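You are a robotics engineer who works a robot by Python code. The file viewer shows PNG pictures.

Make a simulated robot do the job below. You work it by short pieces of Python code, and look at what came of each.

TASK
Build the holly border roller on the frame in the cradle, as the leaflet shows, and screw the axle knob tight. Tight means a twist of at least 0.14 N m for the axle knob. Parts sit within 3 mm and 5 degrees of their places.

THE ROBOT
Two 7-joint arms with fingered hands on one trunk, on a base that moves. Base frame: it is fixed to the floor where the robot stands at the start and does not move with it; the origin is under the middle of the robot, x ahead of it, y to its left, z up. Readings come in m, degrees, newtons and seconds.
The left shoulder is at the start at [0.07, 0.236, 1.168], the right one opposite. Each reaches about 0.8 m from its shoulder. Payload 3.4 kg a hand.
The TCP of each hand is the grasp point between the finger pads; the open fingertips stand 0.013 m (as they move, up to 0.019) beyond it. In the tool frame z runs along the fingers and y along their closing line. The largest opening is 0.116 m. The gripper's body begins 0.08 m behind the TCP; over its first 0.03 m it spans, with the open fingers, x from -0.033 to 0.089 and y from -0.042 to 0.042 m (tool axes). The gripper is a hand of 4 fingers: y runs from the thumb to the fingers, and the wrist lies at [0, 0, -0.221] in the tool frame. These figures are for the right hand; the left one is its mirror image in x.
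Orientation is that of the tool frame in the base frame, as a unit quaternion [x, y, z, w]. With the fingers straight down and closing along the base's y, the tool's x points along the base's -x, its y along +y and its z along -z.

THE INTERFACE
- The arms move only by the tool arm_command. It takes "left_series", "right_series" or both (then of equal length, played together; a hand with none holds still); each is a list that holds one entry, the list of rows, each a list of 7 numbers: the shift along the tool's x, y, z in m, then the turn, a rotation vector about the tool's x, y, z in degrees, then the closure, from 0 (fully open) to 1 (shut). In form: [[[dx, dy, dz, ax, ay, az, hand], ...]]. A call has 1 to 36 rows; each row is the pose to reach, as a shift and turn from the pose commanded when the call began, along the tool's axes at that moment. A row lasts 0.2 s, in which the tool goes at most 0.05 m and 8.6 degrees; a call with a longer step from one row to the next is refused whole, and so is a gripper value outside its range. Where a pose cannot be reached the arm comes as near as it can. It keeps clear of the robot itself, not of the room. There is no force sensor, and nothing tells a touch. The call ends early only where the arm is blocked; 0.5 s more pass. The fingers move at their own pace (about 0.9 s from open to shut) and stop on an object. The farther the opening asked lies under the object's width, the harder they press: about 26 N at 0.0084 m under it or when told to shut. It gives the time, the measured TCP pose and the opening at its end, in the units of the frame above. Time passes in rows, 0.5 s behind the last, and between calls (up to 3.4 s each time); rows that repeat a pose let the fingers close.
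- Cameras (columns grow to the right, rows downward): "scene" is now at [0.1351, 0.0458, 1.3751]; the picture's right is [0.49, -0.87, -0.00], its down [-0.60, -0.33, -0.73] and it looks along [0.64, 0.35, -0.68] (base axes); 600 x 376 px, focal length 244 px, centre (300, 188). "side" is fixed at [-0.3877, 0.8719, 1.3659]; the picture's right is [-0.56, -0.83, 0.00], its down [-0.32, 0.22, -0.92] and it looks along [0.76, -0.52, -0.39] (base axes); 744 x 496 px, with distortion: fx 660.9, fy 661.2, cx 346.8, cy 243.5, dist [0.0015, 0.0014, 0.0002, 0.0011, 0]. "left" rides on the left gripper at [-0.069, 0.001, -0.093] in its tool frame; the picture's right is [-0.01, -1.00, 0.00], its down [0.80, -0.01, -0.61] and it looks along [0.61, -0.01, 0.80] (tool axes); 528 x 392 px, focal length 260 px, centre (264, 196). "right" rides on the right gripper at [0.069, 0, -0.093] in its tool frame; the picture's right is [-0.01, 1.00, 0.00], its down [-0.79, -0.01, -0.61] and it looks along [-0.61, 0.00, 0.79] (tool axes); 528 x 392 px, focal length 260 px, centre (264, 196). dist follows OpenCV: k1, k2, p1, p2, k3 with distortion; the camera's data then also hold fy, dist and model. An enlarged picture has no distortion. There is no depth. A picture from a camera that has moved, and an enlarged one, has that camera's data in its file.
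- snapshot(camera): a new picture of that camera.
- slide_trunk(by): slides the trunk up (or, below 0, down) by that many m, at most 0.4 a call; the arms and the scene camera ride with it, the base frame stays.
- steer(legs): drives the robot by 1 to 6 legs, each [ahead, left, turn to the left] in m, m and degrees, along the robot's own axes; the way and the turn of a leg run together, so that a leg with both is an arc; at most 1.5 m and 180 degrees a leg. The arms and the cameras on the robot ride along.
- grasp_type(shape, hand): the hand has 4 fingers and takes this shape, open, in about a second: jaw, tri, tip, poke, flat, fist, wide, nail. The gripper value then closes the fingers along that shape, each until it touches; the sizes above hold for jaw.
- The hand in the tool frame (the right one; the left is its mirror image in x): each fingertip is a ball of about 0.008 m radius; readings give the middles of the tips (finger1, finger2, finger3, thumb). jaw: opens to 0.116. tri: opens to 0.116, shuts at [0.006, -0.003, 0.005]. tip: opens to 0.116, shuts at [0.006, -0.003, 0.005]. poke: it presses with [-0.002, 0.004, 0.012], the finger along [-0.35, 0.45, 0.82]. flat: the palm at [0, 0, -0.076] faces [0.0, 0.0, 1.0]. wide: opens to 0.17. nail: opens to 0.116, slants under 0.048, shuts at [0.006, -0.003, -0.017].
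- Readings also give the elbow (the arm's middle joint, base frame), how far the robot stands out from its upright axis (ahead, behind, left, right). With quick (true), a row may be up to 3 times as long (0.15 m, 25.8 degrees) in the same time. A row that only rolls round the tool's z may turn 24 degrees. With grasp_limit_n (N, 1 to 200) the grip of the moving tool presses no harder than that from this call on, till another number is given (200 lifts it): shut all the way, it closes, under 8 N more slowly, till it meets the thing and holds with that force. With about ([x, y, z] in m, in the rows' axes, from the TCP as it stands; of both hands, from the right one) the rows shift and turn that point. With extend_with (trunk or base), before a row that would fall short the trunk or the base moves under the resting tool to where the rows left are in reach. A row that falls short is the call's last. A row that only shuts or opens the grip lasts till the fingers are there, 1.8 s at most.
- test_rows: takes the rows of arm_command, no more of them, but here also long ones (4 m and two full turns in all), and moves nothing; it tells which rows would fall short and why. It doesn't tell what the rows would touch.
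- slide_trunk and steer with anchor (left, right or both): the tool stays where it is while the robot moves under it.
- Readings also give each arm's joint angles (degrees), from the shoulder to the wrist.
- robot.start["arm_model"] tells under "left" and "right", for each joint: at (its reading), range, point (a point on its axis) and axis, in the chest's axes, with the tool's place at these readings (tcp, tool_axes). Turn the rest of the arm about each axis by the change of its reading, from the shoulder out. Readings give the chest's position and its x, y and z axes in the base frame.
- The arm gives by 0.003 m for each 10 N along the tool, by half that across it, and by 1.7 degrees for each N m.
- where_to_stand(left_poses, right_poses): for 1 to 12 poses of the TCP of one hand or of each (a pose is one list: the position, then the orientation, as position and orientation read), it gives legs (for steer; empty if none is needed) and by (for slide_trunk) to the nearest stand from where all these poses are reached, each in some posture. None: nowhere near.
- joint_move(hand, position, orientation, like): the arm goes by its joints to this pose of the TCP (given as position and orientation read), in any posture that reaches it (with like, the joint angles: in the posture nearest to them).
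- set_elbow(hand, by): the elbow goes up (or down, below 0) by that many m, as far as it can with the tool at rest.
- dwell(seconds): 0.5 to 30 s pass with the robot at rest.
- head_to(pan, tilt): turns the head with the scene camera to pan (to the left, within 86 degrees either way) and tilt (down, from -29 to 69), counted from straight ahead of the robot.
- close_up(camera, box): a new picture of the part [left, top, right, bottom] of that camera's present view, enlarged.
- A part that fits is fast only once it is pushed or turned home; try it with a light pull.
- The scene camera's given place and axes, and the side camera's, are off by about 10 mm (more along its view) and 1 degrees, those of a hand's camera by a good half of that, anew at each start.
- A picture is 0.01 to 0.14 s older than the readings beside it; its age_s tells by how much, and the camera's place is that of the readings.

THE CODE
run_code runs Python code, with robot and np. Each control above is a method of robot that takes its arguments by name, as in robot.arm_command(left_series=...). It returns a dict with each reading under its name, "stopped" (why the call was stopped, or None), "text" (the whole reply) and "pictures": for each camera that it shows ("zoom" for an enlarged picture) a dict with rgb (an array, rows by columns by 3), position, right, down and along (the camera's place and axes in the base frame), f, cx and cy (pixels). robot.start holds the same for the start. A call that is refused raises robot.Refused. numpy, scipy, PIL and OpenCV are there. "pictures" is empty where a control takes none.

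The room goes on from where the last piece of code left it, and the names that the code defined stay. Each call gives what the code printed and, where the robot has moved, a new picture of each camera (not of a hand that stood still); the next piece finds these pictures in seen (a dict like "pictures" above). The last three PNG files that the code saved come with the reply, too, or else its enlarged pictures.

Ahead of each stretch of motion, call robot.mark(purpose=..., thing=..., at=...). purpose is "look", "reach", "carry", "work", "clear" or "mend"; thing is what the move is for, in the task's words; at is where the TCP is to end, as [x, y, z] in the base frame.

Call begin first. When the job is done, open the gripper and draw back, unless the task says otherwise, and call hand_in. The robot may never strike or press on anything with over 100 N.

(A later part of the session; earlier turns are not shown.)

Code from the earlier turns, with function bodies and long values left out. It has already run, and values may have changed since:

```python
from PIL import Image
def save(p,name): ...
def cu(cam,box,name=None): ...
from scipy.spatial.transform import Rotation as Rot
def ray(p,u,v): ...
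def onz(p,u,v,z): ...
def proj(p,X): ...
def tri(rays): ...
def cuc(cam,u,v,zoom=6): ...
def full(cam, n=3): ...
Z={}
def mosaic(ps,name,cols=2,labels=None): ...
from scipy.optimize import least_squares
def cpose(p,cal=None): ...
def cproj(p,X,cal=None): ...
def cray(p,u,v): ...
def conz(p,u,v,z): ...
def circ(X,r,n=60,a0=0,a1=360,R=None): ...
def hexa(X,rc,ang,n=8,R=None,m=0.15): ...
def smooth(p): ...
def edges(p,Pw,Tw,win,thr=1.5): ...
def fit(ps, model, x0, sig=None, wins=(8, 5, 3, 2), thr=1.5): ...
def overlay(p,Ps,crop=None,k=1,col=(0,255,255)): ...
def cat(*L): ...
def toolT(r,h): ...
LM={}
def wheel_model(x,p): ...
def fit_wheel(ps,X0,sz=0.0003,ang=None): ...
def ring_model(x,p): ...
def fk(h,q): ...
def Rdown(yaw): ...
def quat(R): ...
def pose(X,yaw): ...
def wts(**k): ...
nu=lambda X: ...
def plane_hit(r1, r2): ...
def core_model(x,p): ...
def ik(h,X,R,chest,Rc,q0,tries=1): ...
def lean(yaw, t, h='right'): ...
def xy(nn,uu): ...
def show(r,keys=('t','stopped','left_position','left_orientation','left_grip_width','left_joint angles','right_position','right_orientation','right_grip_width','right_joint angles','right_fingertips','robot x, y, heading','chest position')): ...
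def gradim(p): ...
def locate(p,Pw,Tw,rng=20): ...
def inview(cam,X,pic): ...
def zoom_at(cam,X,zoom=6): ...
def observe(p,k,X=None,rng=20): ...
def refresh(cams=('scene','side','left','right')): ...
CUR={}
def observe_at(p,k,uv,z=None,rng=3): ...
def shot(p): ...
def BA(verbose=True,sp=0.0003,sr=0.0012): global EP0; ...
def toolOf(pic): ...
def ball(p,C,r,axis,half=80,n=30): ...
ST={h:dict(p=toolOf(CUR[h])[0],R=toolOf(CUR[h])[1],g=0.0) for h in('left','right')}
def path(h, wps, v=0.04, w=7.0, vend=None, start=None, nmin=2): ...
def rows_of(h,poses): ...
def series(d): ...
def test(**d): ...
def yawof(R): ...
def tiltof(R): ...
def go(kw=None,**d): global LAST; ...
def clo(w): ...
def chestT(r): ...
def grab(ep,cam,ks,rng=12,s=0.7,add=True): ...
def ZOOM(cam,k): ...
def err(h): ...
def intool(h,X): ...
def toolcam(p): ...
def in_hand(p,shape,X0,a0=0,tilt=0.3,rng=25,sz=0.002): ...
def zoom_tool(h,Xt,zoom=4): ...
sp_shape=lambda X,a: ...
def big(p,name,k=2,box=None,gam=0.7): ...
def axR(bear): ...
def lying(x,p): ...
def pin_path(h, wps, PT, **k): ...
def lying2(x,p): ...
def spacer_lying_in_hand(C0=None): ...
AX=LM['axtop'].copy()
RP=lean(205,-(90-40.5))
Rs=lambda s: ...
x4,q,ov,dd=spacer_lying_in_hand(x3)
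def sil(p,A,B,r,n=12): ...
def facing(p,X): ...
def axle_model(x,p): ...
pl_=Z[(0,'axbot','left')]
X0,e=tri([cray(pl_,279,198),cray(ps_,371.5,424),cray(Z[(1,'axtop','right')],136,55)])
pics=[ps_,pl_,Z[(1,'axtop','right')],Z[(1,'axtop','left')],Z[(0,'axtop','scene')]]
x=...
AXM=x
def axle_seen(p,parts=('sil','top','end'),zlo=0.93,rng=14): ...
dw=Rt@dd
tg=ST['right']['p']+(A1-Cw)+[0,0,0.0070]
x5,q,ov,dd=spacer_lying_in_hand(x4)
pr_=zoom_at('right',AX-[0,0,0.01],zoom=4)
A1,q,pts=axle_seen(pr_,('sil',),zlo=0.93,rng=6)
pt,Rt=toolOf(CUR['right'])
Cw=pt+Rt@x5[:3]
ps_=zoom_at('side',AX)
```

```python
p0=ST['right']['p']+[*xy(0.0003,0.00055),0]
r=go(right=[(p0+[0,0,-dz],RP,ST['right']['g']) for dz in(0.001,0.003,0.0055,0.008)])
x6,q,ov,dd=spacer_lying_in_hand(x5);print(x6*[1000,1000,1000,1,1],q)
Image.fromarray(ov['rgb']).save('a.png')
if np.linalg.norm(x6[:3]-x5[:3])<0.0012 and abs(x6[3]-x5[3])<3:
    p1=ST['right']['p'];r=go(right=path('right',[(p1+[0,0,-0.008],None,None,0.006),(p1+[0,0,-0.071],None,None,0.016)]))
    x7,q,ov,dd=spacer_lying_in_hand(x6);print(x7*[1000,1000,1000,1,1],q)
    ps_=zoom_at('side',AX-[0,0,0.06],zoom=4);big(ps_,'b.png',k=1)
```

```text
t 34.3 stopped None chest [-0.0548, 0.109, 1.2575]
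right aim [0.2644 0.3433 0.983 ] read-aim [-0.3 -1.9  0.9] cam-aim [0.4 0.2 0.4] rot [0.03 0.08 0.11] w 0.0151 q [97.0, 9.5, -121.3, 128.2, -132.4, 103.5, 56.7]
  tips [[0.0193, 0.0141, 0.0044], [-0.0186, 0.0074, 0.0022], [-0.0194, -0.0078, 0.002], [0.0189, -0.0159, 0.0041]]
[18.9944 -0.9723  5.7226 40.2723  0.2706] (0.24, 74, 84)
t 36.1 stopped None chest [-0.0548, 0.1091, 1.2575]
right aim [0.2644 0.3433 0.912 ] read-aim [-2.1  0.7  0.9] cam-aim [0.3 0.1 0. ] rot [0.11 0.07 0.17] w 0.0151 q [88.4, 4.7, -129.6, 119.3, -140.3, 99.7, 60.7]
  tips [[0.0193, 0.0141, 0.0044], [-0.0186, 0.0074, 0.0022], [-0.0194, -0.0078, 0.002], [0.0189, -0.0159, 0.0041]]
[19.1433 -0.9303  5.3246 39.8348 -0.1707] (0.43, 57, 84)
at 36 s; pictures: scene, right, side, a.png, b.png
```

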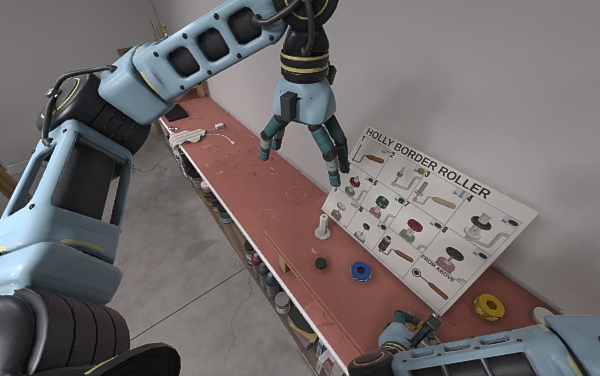

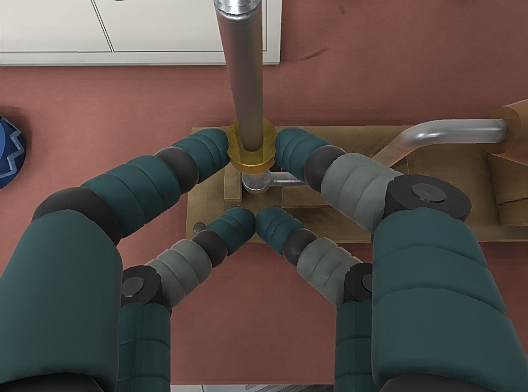

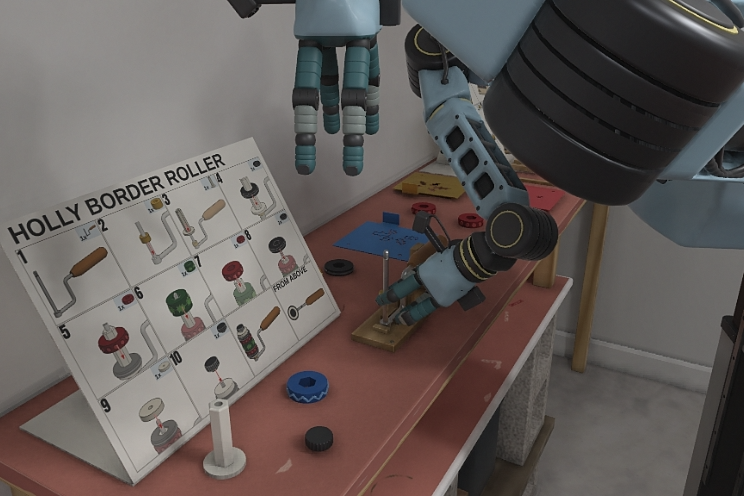

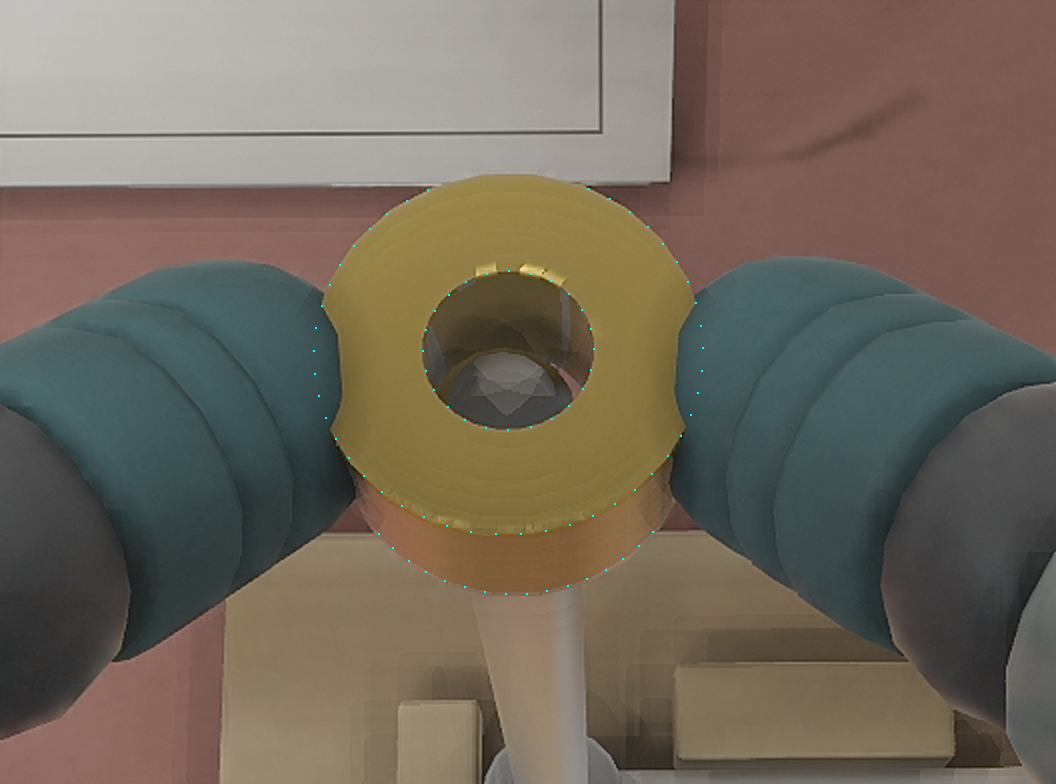

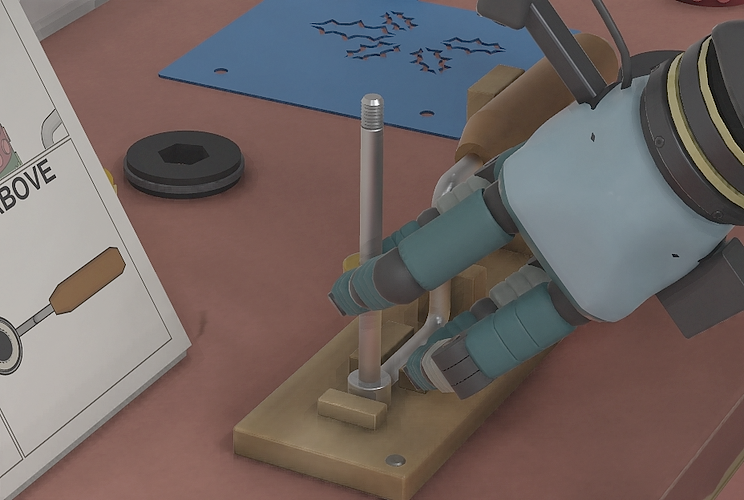

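```python
p0=ST['right']['p'];g=clo(0.030)
up=p0+[*xy(-0.022,0),0.105]
robot.mark(purpose='clear',thing='brass spacer',at=up.tolist())
r=go(right=[(p0,RP,g)]+path('right',[(p0+[*xy(-0.008,0),0.02],None,g,0.015),(up,None,g,0.03)],start=dict(p=p0,R=RP,g=g)))
ps_=zoom_at('side',AX-[0,0,0.06],zoom=5);
C0=np.array([AXM[2],AXM[3],0.891]);a0=facing(ps_,C0)
mosaic([overlay(ps_,np.vstack([circ(C0,0.01,30)[0],circ(C0-[0,0,0.01],0.01,14,a0-90,a0+90)[0],circ(AX,0.003,12)[0]]))],'a.png',1)
CT=LM['coretop'].copy();PINL=np.array([-0.019,0,0.0045]);RC=Rdown(97)
B1=LM['black1'].copy()
ppr=path('right',[([*xy(0.37,0.08),1.06],lean(160,-25),clo(0.045)),([*xy(0.41,-0.10),1.03],lean(85,-4),None),([B1[0],B1[1],0.965],Rdown(59),clo(0.058),0.03)])
ppl=path('left',[(CT+[-0.015,-0.02,0.14]-RC@PINL,Rdown(85),clo(0.05)),(CT+[0,0,0.04]-RC@PINL,RC,clo(0.036),0.025)],v=0.02,w=4)
test(right=ppr,left=ppl)
```

```text
t 38.7 stopped None chest [-0.055, 0.1089, 1.2571]
right aim [0.2444 0.3342 1.017 ] read-aim [-0.2  1.2 -0.3] cam-aim [0.4 1.4 0.3] rot [0.   0.24 0.28] w 0.0299 q [107.7, 4.0, -119.6, 132.0, -120.1, 100.8, 62.5]
  tips [[0.019, 0.0229, 0.0034], [-0.0182, 0.0231, 0.0044], [-0.0196, -0.024, 0.0042], [0.0197, -0.023, 0.0051]]
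TEST {'right': 24, 'left': 16} every row is in reach
left fingertips at the last pose, as now bent (base frame): [[0.096, 0.653, 0.98], [0.101, 0.615, 0.98], [0.232, 0.631, 0.98], [0.227, 0.669, 0.98]]
right fingertips at the last pose, as now bent (base frame): [[0.413, 0.038, 0.961], [0.433, 0.071, 0.961], [0.472, 0.047, 0.961], [0.453, 0.014, 0.96]]
at 39 s; pictures: scene, right, side, a.png
```

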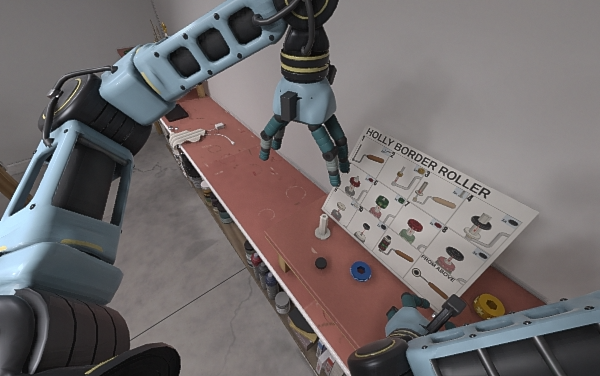

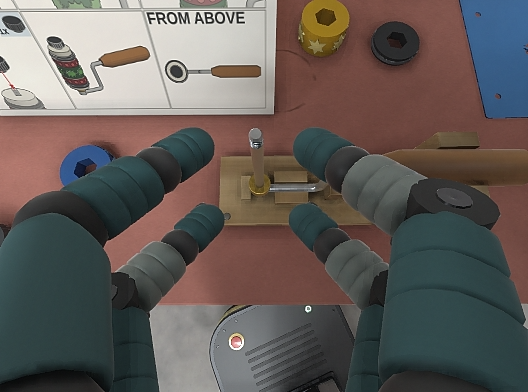

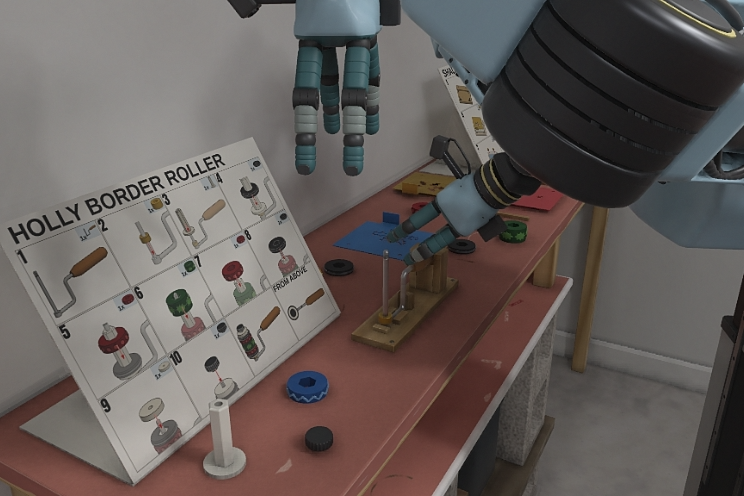

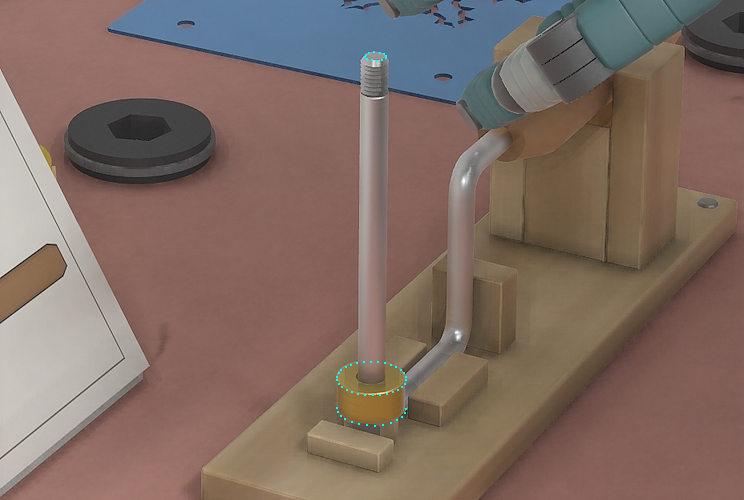

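```python
grab(5,'right',['axtop','black2'],rng=14)
robot.mark(purpose='reach',thing='hex core',at=(CT+[0,0,-0.014]-RC@PINL).tolist())
r=go(right=ppr,left=ppl)
o=grab(6,'left',['coretop'],rng=25);o2=grab(6,'right',['black1'],rng=20)
mosaic([overlay(*k) for k in o+o2],'a.png',2)
```

```text
right axtop [-12.4 -11.9] [1.007 0.   ] (0.26, 18, 24) True
right black2 [-4.5 -4.1] [ 0.999 -0.249] (0.24, 116, 120) True
t 44.6 stopped None chest [-0.0532, 0.1062, 1.2568]
right aim [0.4428 0.0426 0.965 ] read-aim [ 0.2 -0.   0.4] cam-aim [ 0.1 -0.5 -1. ] rot [ 0.   -0.14  0.06] w 0.0568 q [112.7, 113.7, -122.7, 132.3, -104.7, 87.1, 100.1]
  tips [[0.0188, 0.0373, 0.0038], [-0.019, 0.0363, 0.0036], [-0.0187, -0.037, 0.004], [0.0192, -0.0368, 0.0054]]
left aim [0.1649 0.6433 0.9839] read-aim [-1.1 -2.2 -0.9] cam-aim [-0.2 -0.1 -1.4] rot [-0.03  0.28 -0.12] w 0.0351 q [87.9, 38.0, -95.8, 80.6, -90.5, 82.7, 1.9]
  tips [[-0.0192, 0.0264, 0.0047], [0.0188, 0.0264, 0.0052], [0.0188, -0.0261, 0.0052], [-0.0191, -0.0258, 0.0056]]
left coretop [ -4.5 -10.3] [1.007 0.   ] (0.42, 21, 24) True
right black1 [ 0.9 -0.9] [1.001 0.088] (0.32, 93, 120) True
at 45 s; pictures: scene, right, left, side, a.png
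```

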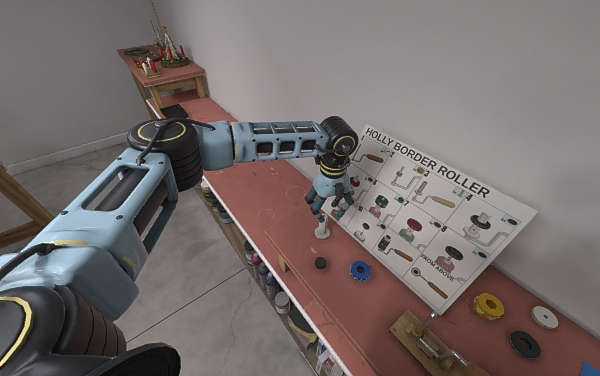

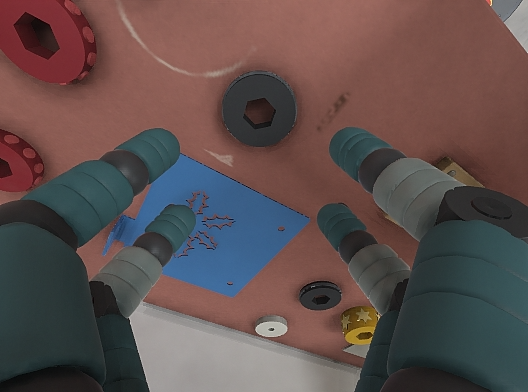

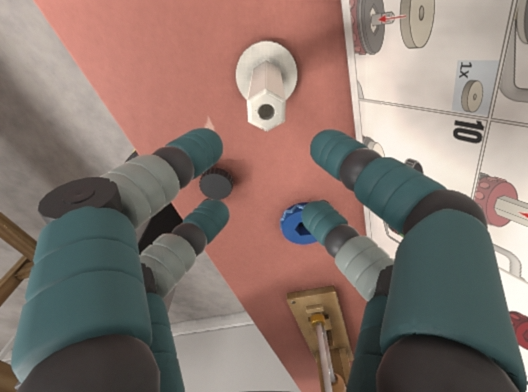

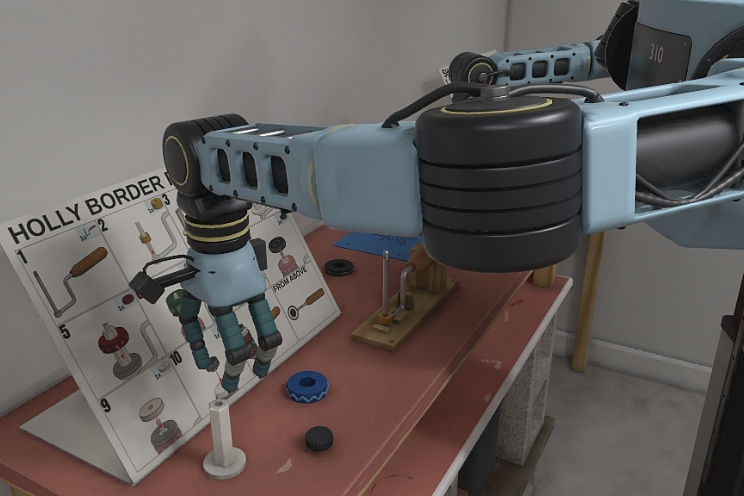

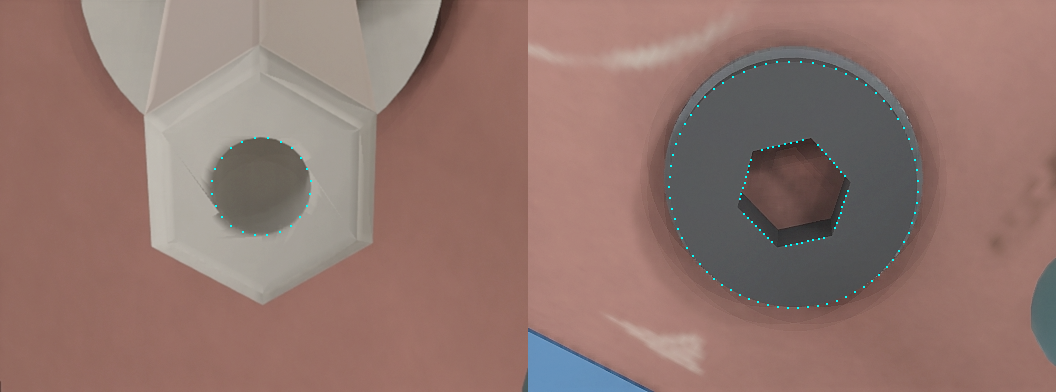

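```python
o=grab(6,'left',['knob','scrA'],rng=12);grab(6,'right',['red1','washer','black2','blueB'],rng=14)
BA(sp=0.0005,sr=0.0018,verbose=False);print({k:LM[k] for k in('axtop','coretop','black1','knob')})
pc_=zoom_at('left',LM['coretop']-[0,0,0.02],zoom=3.5)
def core_pts(T,R,ang,p,parts=('bore','hex','flange')):
    # T: middle of the top face; R: core axes (z up); ang: hex corner angle
    o,_=cpose(p);v=R.T@(o-T);a0=np.degrees(np.arctan2(v[1],v[0]));up=R[:,2];L=[]
    if 'bore' in parts:L.append(circ(T,0.00435,24,R=R))
    if 'hex' in parts:L.append(hexa(T-up*0.0017,0.01150,ang,6,R=R))
    if 'flange' in parts:L.append(circ(T-up*0.075,0.023,40,a0-115,a0+115,R=R))
    if 'under' in parts:L.append(circ(T-up*0.080,0.023,24,a0-80,a0+80,R=R))
    return cat(*L)
m=lambda x,p:core_pts(x[:3],np.eye(3),x[3],p)
X0=LM['coretop'];sh=locate(pc_,*m([*X0,37],pc_),rng=14);X1=conz(pc_,*(cproj(pc_,X0)+sh),X0[2])
x,q=fit([pc_],m,[*X1,37],[.002,.002,.001,3],wins=(5,3,2));print(x,q)
mosaic([overlay(pc_,m(x,pc_)[0],k=2)],'a.png',1)
pt,Rt=toolOf(CUR['left']);dmove=x[:3]+[0,0,-0.014]-(pt+Rt@PINL);print(dmove);CANG=x[3]
```

```text
left knob [-3.1 -4.9] [0.986 0.   ] (0.21, 45, 48) True
left scrA [-0.8 -4.5] [0.988 0.   ] (0.21, 19, 24) True
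right red1 [-1.1 -1.3] [0.999 0.157] (0.22, 88, 120) True
right washer [ 1.3 -1.2] [1. 0.] (0.24, 84, 84) True
right black2 [ 0.9 -1.9] [ 0.994 -0.385] (0.24, 117, 120) True
right blueB [-0.5 -1.6] [1.037 0.   ] (0.04, 24, 24) True
{'axtop': array([0.2788, 0.3516, 0.9934]), 'coretop': array([0.1624, 0.6623, 0.9396]), 'black1': array([0.4428, 0.0431, 0.8697]), 'knob': array([0.1276, 0.5621, 0.8754])}
[ 0.1621  0.6629  0.9404 38.4461] (0.23, 84, 100)
[-0.0003  0.0009 -0.0516]
at 45 s; pictures: a.png
```

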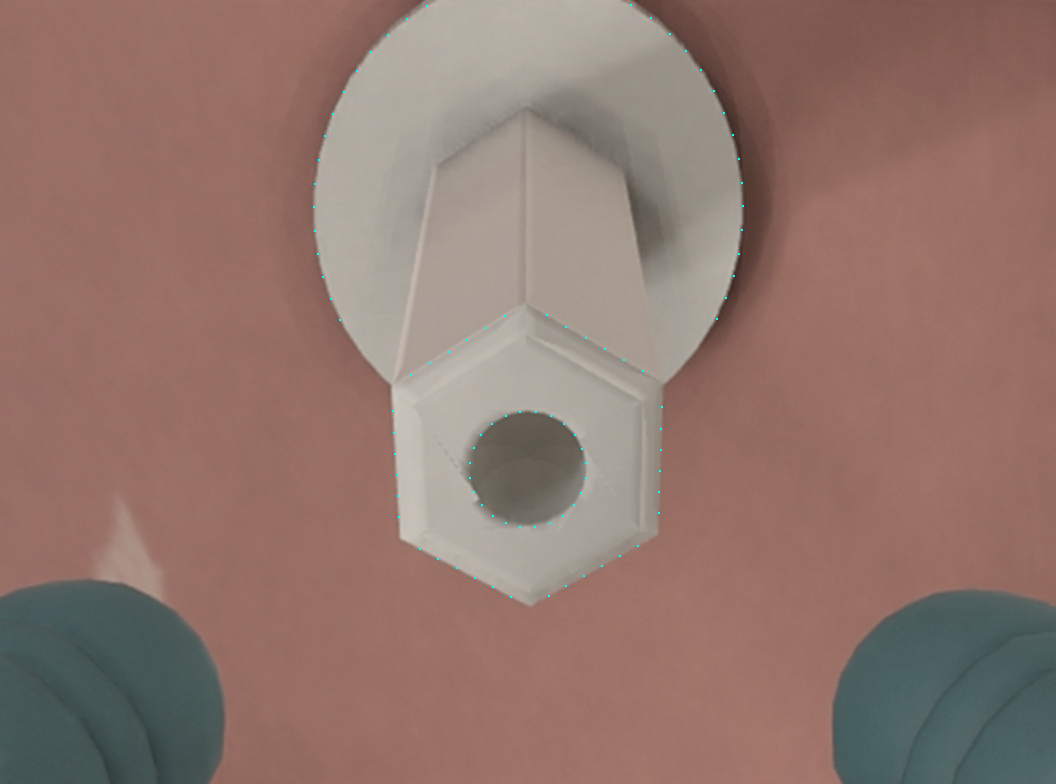

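```python
pin0=ST['left']['p']+ST['left']['R']@PINL
RC=Rdown(98.4);tg=pin0+dmove-RC@PINL
pp=path('left',[(tg+[0,0,0.025],RC,None,0.016),(tg,RC,None,0.012)])
r=go(kw=dict(grasp_limit_n=9),left=pp+[(tg,RC,clo(0.026)),(tg,RC,clo(0.019)),(tg,RC,clo(0.012))])
FL=np.diag([1.,-1,-1])
def core_in_hand(x0=None):
    p=zoom_tool('left',PINL+[0,0,0.012],zoom=2.8);q=toolcam(p)
    def m(x,p=q):
        R=Rot.from_rotvec(np.radians([x[4],x[5],0])).as_matrix()@FL;m.R=R
        return core_pts(x[:3],R,x[3],q)
    x0=np.array([-0.019,0,-0.0095,0,0,0]) if x0 is None else np.array(x0)
    sh=locate(q,*core_pts(x0[:3],FL,x0[3],q,('bore','hex')),rng=20);x0[:3]=conz(q,*(cproj(q,x0[:3])+sh),x0[2])
    x,qq=fit([q],m,x0,[.002,.002,.002,3,2,2],wins=(10,6,4,2));pts=m(x)[0]
    return x,qq,overlay(q,pts,k=2),m.R
xc,q,ov,Rk=core_in_hand();print(xc*[1000,1000,1000,1,1,1],q)
Image.fromarray(ov['rgb']).save('a.png')
```

```text
t 47.8 stopped None chest [-0.0539, 0.1069, 1.2555]
left aim [0.1651 0.6442 0.9322] read-aim [ 0.2 -2.3  1.5] cam-aim [ 1.1 -0.5 -1. ] rot [-0.1   0.03 -0.09] w 0.0189 q [84.1, 36.4, -99.2, 77.6, -91.8, 76.4, 2.6]
  tips [[-0.0195, 0.0157, 0.0045], [0.0189, 0.0076, 0.0003], [0.0195, -0.0071, 0.0003], [-0.019, -0.017, 0.0041]]
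[-19.565   -0.8395  -7.9967   0.2474   0.4029   0.1401] (0.31, 77, 100)
at 48 s; pictures: scene, left, side, a.png
```

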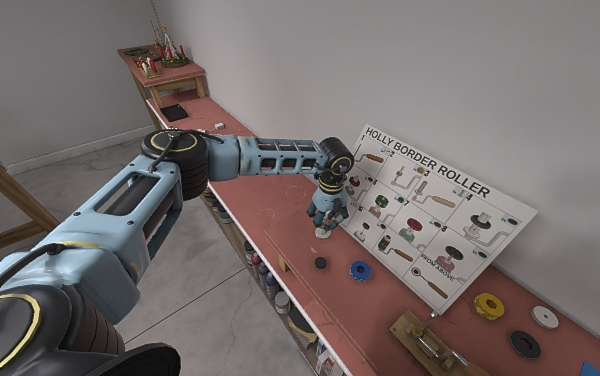

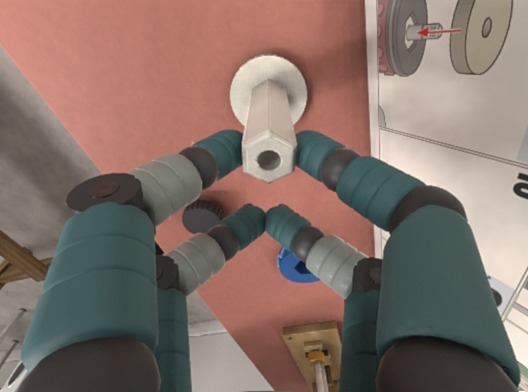

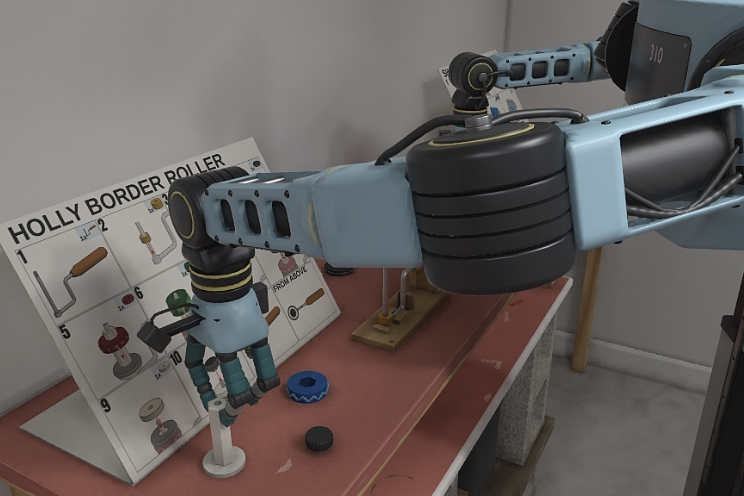

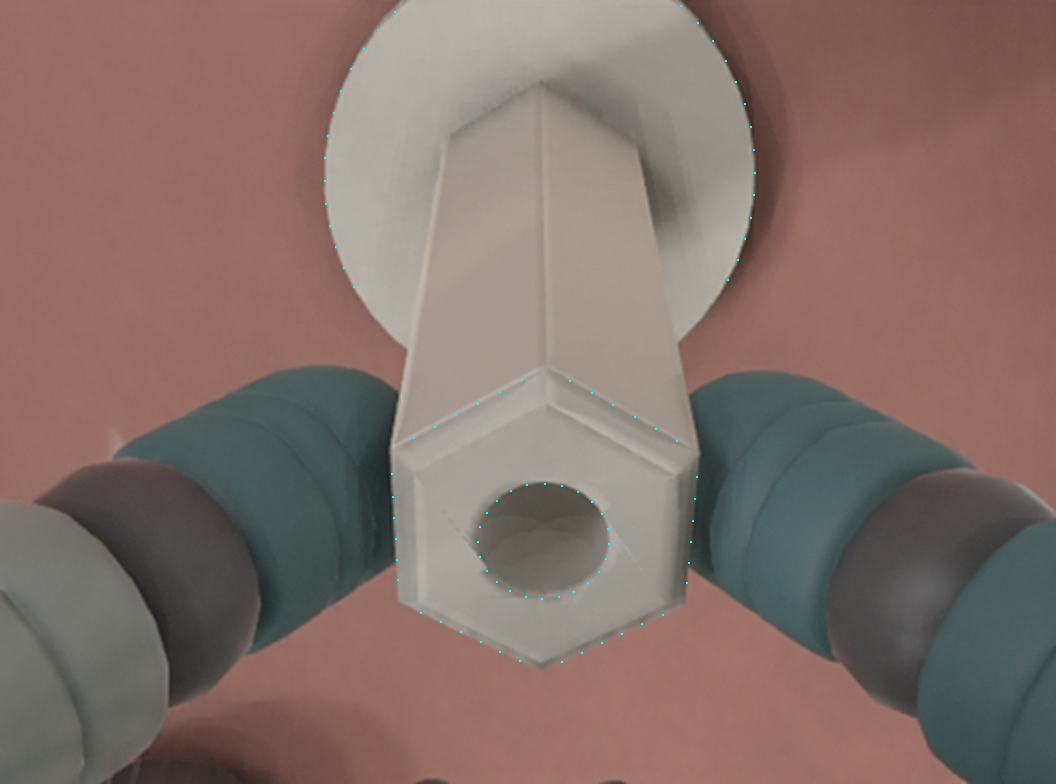

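```python
AX=LM['axtop'].copy()
robot.mark(purpose='carry',thing='hex core',at=(np.array([AX[0],AX[1],0.971])-RC@xc[:3]).tolist())
p0=ST['left']['p'];g=ST['left']['g']
r=go(left=[(p0+[0,0,dz],RC,g) for dz in(0.005,0.015,0.028)])
xc2,q,ov,Rk=core_in_hand(xc);print(xc2*[1000,1000,1000,1,1,1],q)
assert q[1]>50 and np.linalg.norm(xc2[:3]-xc[:3])<0.002
BOT=xc2[:3]-Rk[:,2]*0.080
tg=AX+[0,0,0.010]-RC@BOT;p0=ST['left']['p']
pp=path('left',[(p0+[0.005,-0.04,0.085],None,None),(tg+[-0.025,0.06,0.018],None,None),(tg,None,None,0.015)],v=0.03)
test(left=pp)
r=go(left=pp)
xc3,q,ov,Rk=core_in_hand(xc2);print(xc3*[1000,1000,1000,1,1,1],q)
pt,Rt=toolOf(CUR['left']);Tw=pt+Rt@xc3[:3];Rw=Rt@Rk;Bw=Tw-Rw[:,2]*0.08;print('bottom',Bw,'axis',Rw[:,2],'to axle',(AX-Bw)*1000)
ps_=zoom_at('side',AX+[0,0,0.02]);pc_=zoom_at('scene',AX+[0,0,0.01])
mosaic([overlay(p,np.vstack([core_pts(Tw,Rw,xc3[3],p,('flange','under'))[0],circ(AX,0.003,12)[0]])) for p in(ps_,pc_)],'a.png',2)
```

```text
t 49.0 stopped None chest [-0.0538, 0.1069, 1.2555]
left aim [0.1651 0.6442 0.9602] read-aim [-1.2 -0.8  1. ] cam-aim [-0.8  1.2  0.4] rot [-0.31 -0.05 -0.12] w 0.0183 q [86.7, 37.7, -97.9, 79.6, -90.6, 79.5, 2.9]
  tips [[-0.0195, 0.0157, 0.0045], [0.0189, 0.0055, 0.0017], [0.0189, -0.0072, 0.001], [-0.0188, -0.0164, 0.0037]]
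[-19.5285  -0.3906  -7.7619   0.1595   1.2955   0.1578] (0.24, 78, 100)
TEST {'left': 18} every row is in reach
left fingertips at the last pose, as now bent (base frame): [[0.261, 0.347, 1.073], [0.276, 0.311, 1.076], [0.289, 0.313, 1.076], [0.292, 0.352, 1.074]]
t 53.1 stopped None chest [-0.0525, 0.1054, 1.2546]
left aim [0.2794 0.3322 1.0756] read-aim [ 0.5 -2.9  1.5] cam-aim [ 0.  -1.7  0.8] rot [ 0.    0.06 -0.05] w 0.017 q [98.9, -0.2, -91.0, 85.9, -81.2, 89.5, 46.7]
  tips [[-0.0195, 0.0157, 0.0045], [0.0189, 0.0055, 0.0017], [0.0189, -0.0072, 0.001], [-0.0186, -0.0163, 0.0034]]
[-19.6253  -0.5801  -7.6066   0.1413   0.1547   0.2894] (0.27, 77, 100)
bottom [0.2774 0.3496 1.004 ] axis [-0.0024  0.0046  1.    ] to axle [  1.4317   1.9772 -10.6447]
at 53 s; pictures: scene, left, side, a.png
```

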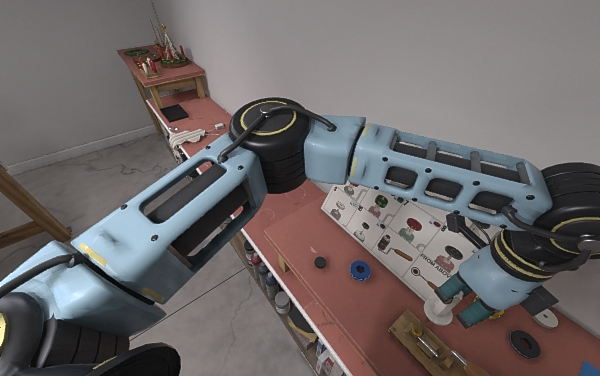

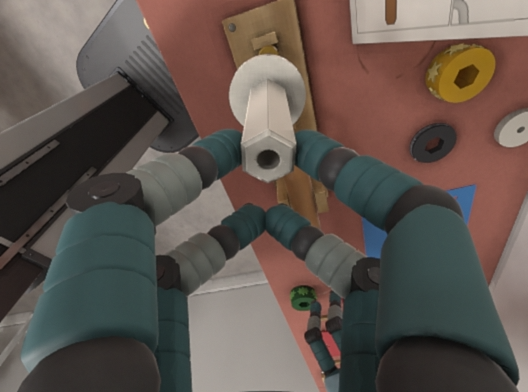

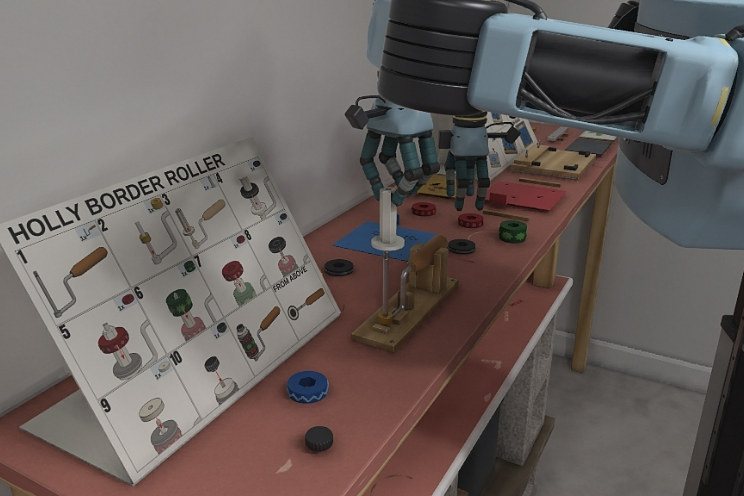

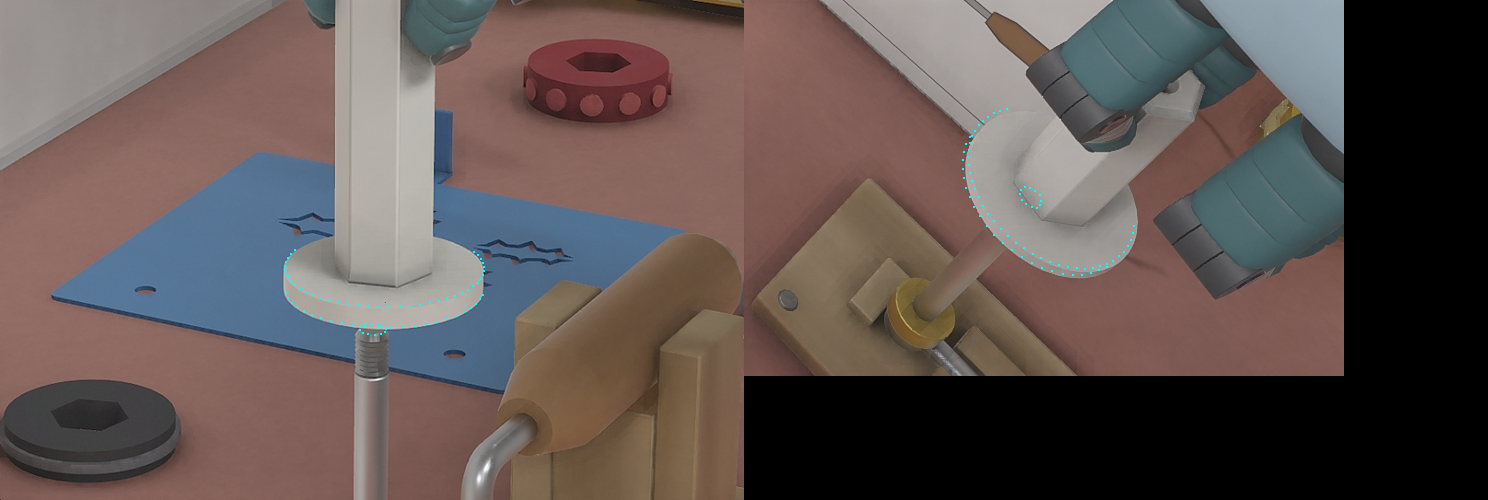

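```python
def register(p,model,rng=10):
    # shift the picture's centre so that fixed features fit
    q=dict(p);q.pop('_g',None)
    sh=locate(q,*model(q),rng=rng);q['cx']=p['cx']+sh[0];q['cy']=p['cy']+sh[1]
    for w in(4,3,2):
        Pw,Tw=model(q);e,nn,ok=edges(q,Pw,Tw,w);d=((e-cproj(q,Pw))*nn).sum(1)[ok]
        s=least_squares(lambda y:np.concatenate([nn[ok]@y-d,0.05*y]),[0,0],loss='cauchy',f_scale=0.7);q['cx']+=s.x[0];q['cy']+=s.x[1]
    print('reg',p['cam'],round(q['cx']-p['cx'],2),round(q['cy']-p['cy'],2),int((abs(s.fun[:-2])<1).sum()),len(Pw));return q
AXB=np.array([AX[0]+0.0002,AX[1]+0.0002,0.881])
def stat_side(p): return cat(sil(p,AX-[0,0,0.013],AX-[0,0,0.04],0.004,14),circ(AX-[0,0,0.011],0.004,10,facing(p,AX)-70,facing(p,AX)+70))
def stat_scene(p): return cat(sil(p,AXB+[0,0,0.022],AXB+[0,0,0.075],0.004,14),circ(AXB+[0,0,0.010],0.01,30))
qs=register(ps_,stat_side);qc=register(pc_,stat_scene)
def core_w(x,p):
    R=Rot.from_rotvec(np.radians([x[3],x[4],0])).as_matrix();T=x[:3]+R[:,2]*0.08;core_w.R=R
    L=[core_pts(T,R,0,p,('flange','under'))]
    if p['cam']=='side':
        for a in(38.4,218.4):
            c=R@np.array([np.cos(np.radians(a)),np.sin(np.radians(a)),0])*0.01145
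            L.append((x[:3]+c+R[:,2]*np.linspace(0.02,0.05,10)[:,None],np.tile(R[:,2],(10,1))))
    return cat(*L)
x,q=fit([qs,qc],core_w,[*Bw,0,0],[.002,.002,.002,.7,.7],wins=(5,3,2));print(x,q,'to axle',(AX-x[:3])*1000)
mosaic([overlay(qs,np.vstack([core_w(x,qs)[0],stat_side(qs)[0]])),overlay(qc,np.vstack([core_w(x,qc)[0],stat_scene(qc)[0]]))],'a.png',2);xb=x
```

```text
reg side -0.44 -0.48 38 38
reg scene 2.79 2.07 52 58
[ 0.2777  0.3493  1.0031 -0.2399 -0.172 ] (0.23, 129, 148) to axle [ 1.0807  2.2763 -9.7449]
at 53 s; pictures: a.png
```

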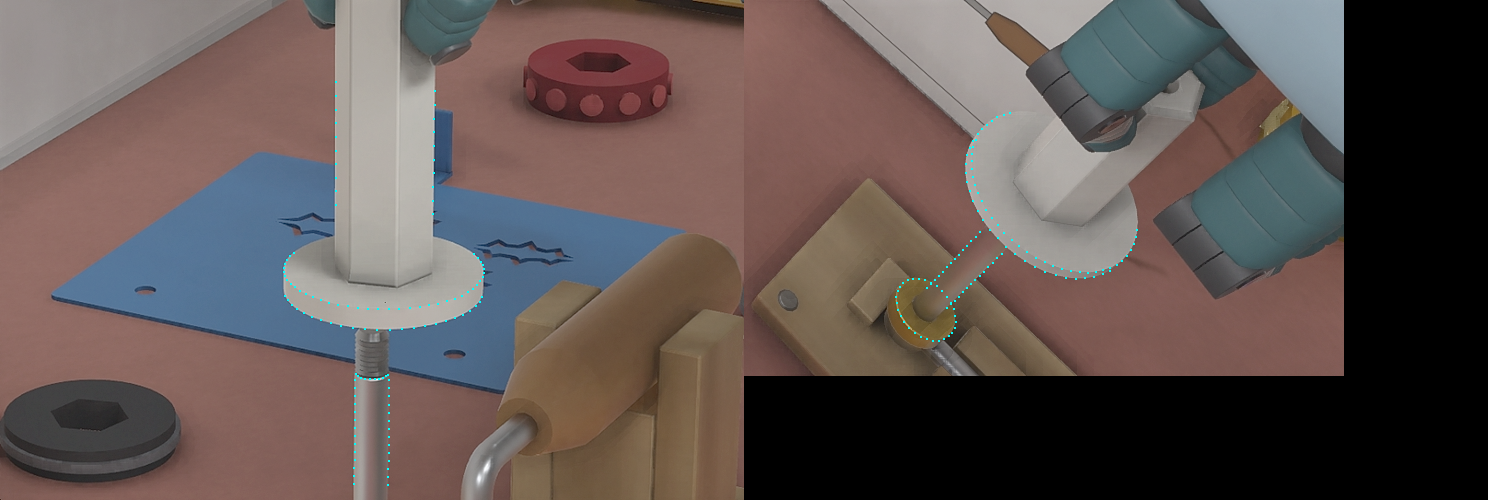

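```python
p0=ST['left']['p'];d=AX-xb[:3];tg=p0+[d[0]+0.0001,d[1],d[2]+0.002]
r=go(left=[(p0+[d[0]*0.7,d[1]*0.7,-0.002],RC,g),(tg+[0,0,0.002],RC,g),(tg,RC,g)])
def core_off(x0):
    ps_=zoom_at('side',AX+[0,0,0.02]);pc_=zoom_at('scene',AX+[0,0,-0.005])
    qs=register(ps_,stat_side);qc=register(pc_,stat_scene)
    x,q=fit([qs,qc],core_w,x0,[.002,.002,.002,.7,.7],wins=(6,3,2));print(x,q,'to axle',(AX-x[:3])*1000)
    mosaic([overlay(qs,np.vstack([core_w(x,qs)[0],stat_side(qs)[0]])),overlay(qc,np.vstack([core_w(x,qc)[0],stat_scene(qc)[0]]))],'a.png',2);return x
xb=core_off([AX[0],AX[1],AX[2]+0.002,0,0])
```

```text
t 54.0 stopped None chest [-0.0525, 0.1053, 1.2546]
left aim [0.2806 0.3344 1.0678] read-aim [ 1.5 -2.4 -0.2] cam-aim [ 2.1 -0.2  0.6] rot [ 0.02  0.02 -0.06] w 0.017 q [98.1, -0.2, -91.8, 85.4, -82.0, 88.7, 46.2]
  tips [[-0.0195, 0.0157, 0.0045], [0.0189, 0.0055, 0.0017], [0.0189, -0.0072, 0.001], [-0.0186, -0.0163, 0.0034]]
reg side -0.4 -0.43 38 38
reg scene 2.65 2.09 49 58
[ 0.28    0.3519  0.9949 -0.3007 -0.2575] (0.24, 134, 148) to axle [-1.1799 -0.3028 -1.5244]
at 54 s; pictures: scene, left, side, a.png
```

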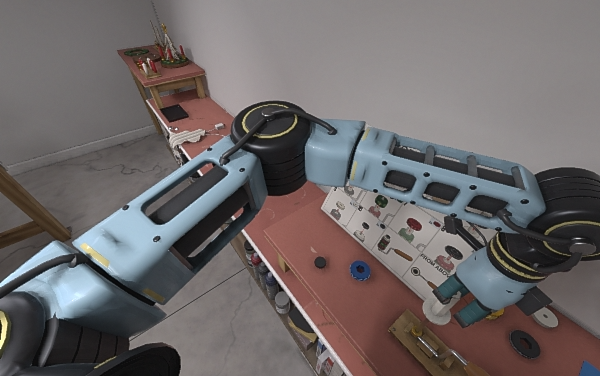

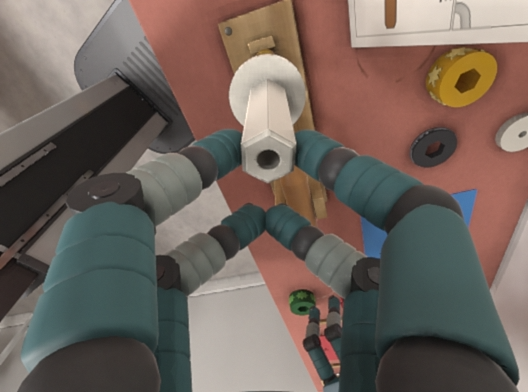

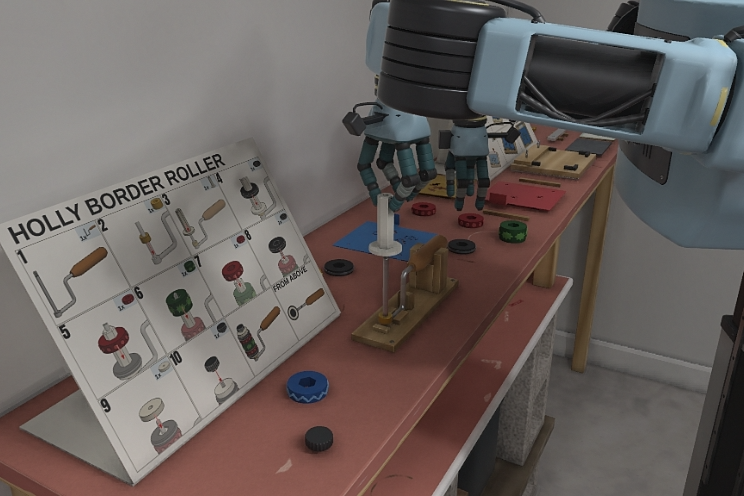

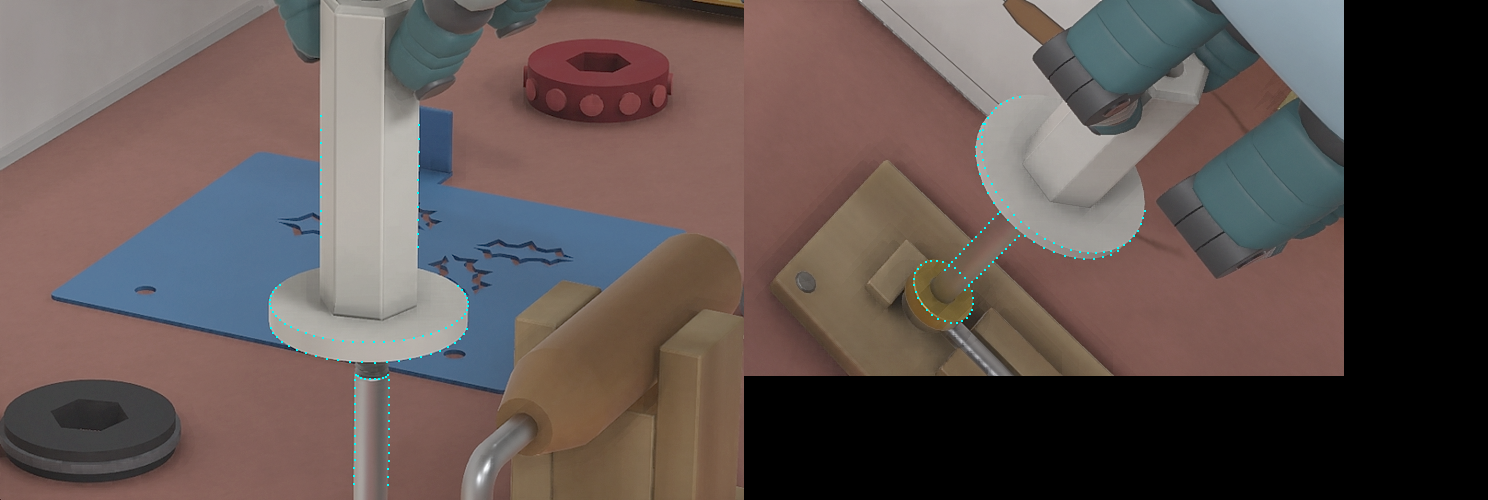

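```python
p0=ST['left']['p'];d=AX-xb[:3];tg=p0+[d[0]*0.85,d[1]*0.85,-0.0007]
r=go(left=[(tg,RC,g)])
xb=core_off([AX[0],AX[1],AX[2]+0.001,0,0]);d=AX-xb[:3]
if np.linalg.norm(d[:2])<0.0007:
    p0=ST['left']['p']+[d[0]*0.5,d[1]*0.5,0]
    r=go(left=[(p0+[0,0,-dz],RC,g) for dz in(0.0015,0.004,0.007)])
    xc4,q,ov,Rk=core_in_hand(xc3);print(xc4*[1000,1000,1000,1,1,1],q)
    xb=core_off([AX[0],AX[1],xb[2]-0.007,0,0])
```

```text
t 54.5 stopped None chest [-0.0526, 0.1053, 1.2546]
left aim [0.2796 0.3342 1.0671] read-aim [ 1.7 -2.3  1.2] cam-aim [ 0.6 -0.   0.4] rot [-0.02 -0.13 -0.09] w 0.017 q [98.0, 0.0, -91.8, 85.9, -82.0, 88.6, 46.4]
  tips [[-0.0195, 0.0157, 0.0045], [0.0189, 0.0055, 0.0017], [0.0189, -0.0072, 0.001], [-0.0186, -0.0163, 0.0034]]
reg side -0.4 -0.39 38 38
reg scene 2.52 2.2 51 58
[ 0.2786  0.3517  0.9941 -0.2075 -0.0845] (0.21, 131, 148) to axle [ 0.2235 -0.1341 -0.7615]
t 55.7 stopped None chest [-0.0526, 0.1053, 1.2546]
left aim [0.2797 0.3341 1.0601] read-aim [ 0.6 -1.7  1.7] cam-aim [ 0.4 -0.8  0.6] rot [ 0.06  0.02 -0.07] w 0.017 q [97.5, 0.0, -92.4, 86.1, -82.5, 88.0, 46.6]
  tips [[-0.0195, 0.0157, 0.0045], [0.0189, 0.0055, 0.0017], [0.0189, -0.0072, 0.001], [-0.0186, -0.0163, 0.0034]]
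[-19.6174  -0.5826  -7.5795   0.0977   0.165    0.3275] (0.23, 78, 100)
reg side -0.05 14.88 28 38
reg scene 2.51 2.28 49 58
[ 0.2788  0.3518  0.9869 -0.7398 -1.5057] (0.4, 98, 148) to axle [ 0.0354 -0.1686  6.5126]
at 56 s; pictures: scene, left, side, a.png
```

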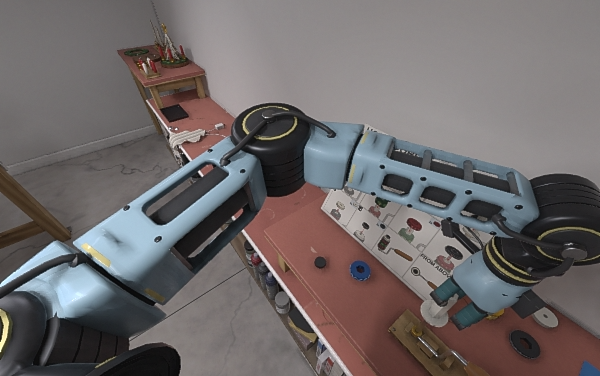

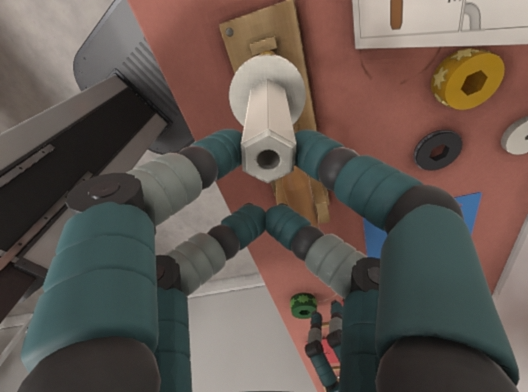

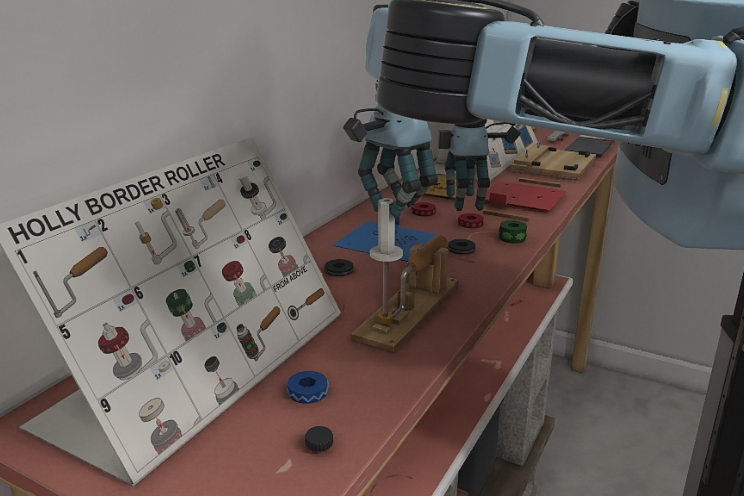

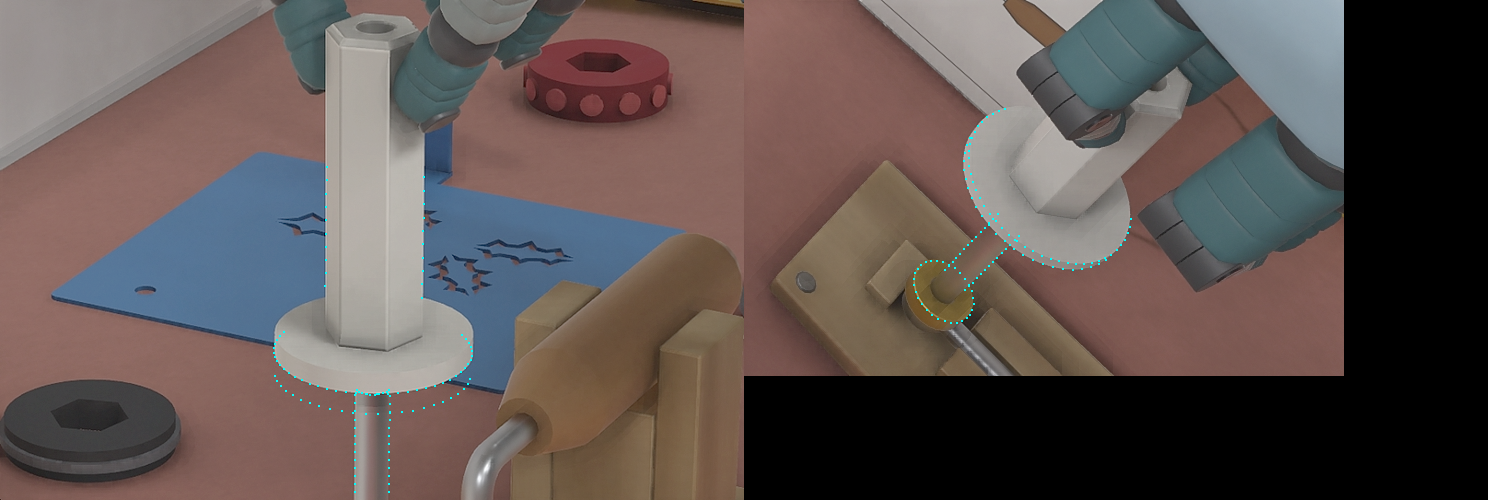

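```python
p0=ST['left']['p'];tg=p0+[0.0001,-0.0001,0.8905-0.987]
r=go(left=path('left',[(p0+[0,0,-0.012],None,None,0.008),(tg+[0,0,0.008],None,None,0.016),(tg,None,None,0.005)]))
xc5,q,ov,Rk=core_in_hand(xc4);print(xc5*[1000,1000,1000,1,1,1],q)
ps_=zoom_at('side',AX-[0,0,0.055],zoom=5)
T=np.array([AX[0],AX[1],0.971])
mosaic([overlay(ps_,np.vstack([core_pts(T,np.eye(3),38.4,ps_,('flange','under','hex'))[0],circ(AX,0.003,12)[0]]),k=2)],'a.png',1)
```

```text
t 58.0 stopped None chest [-0.0524, 0.1053, 1.2546]
left aim [0.2798 0.334  0.9636] read-aim [-0.2 -3.4  2.4] cam-aim [-0.  -1.4  2.1] rot [-0.07 -0.04 -0.15] w 0.0171 q [89.0, -1.2, -100.8, 84.8, -90.2, 79.0, 46.8]
  tips [[-0.0195, 0.0157, 0.0045], [0.0189, 0.0055, 0.0017], [0.0189, -0.0072, 0.001], [-0.0186, -0.0163, 0.0034]]
[-19.5084  -0.5689  -7.6729   0.3394   0.28    -0.1545] (0.29, 70, 100)
at 58 s; pictures: scene, left, side, a.png
```

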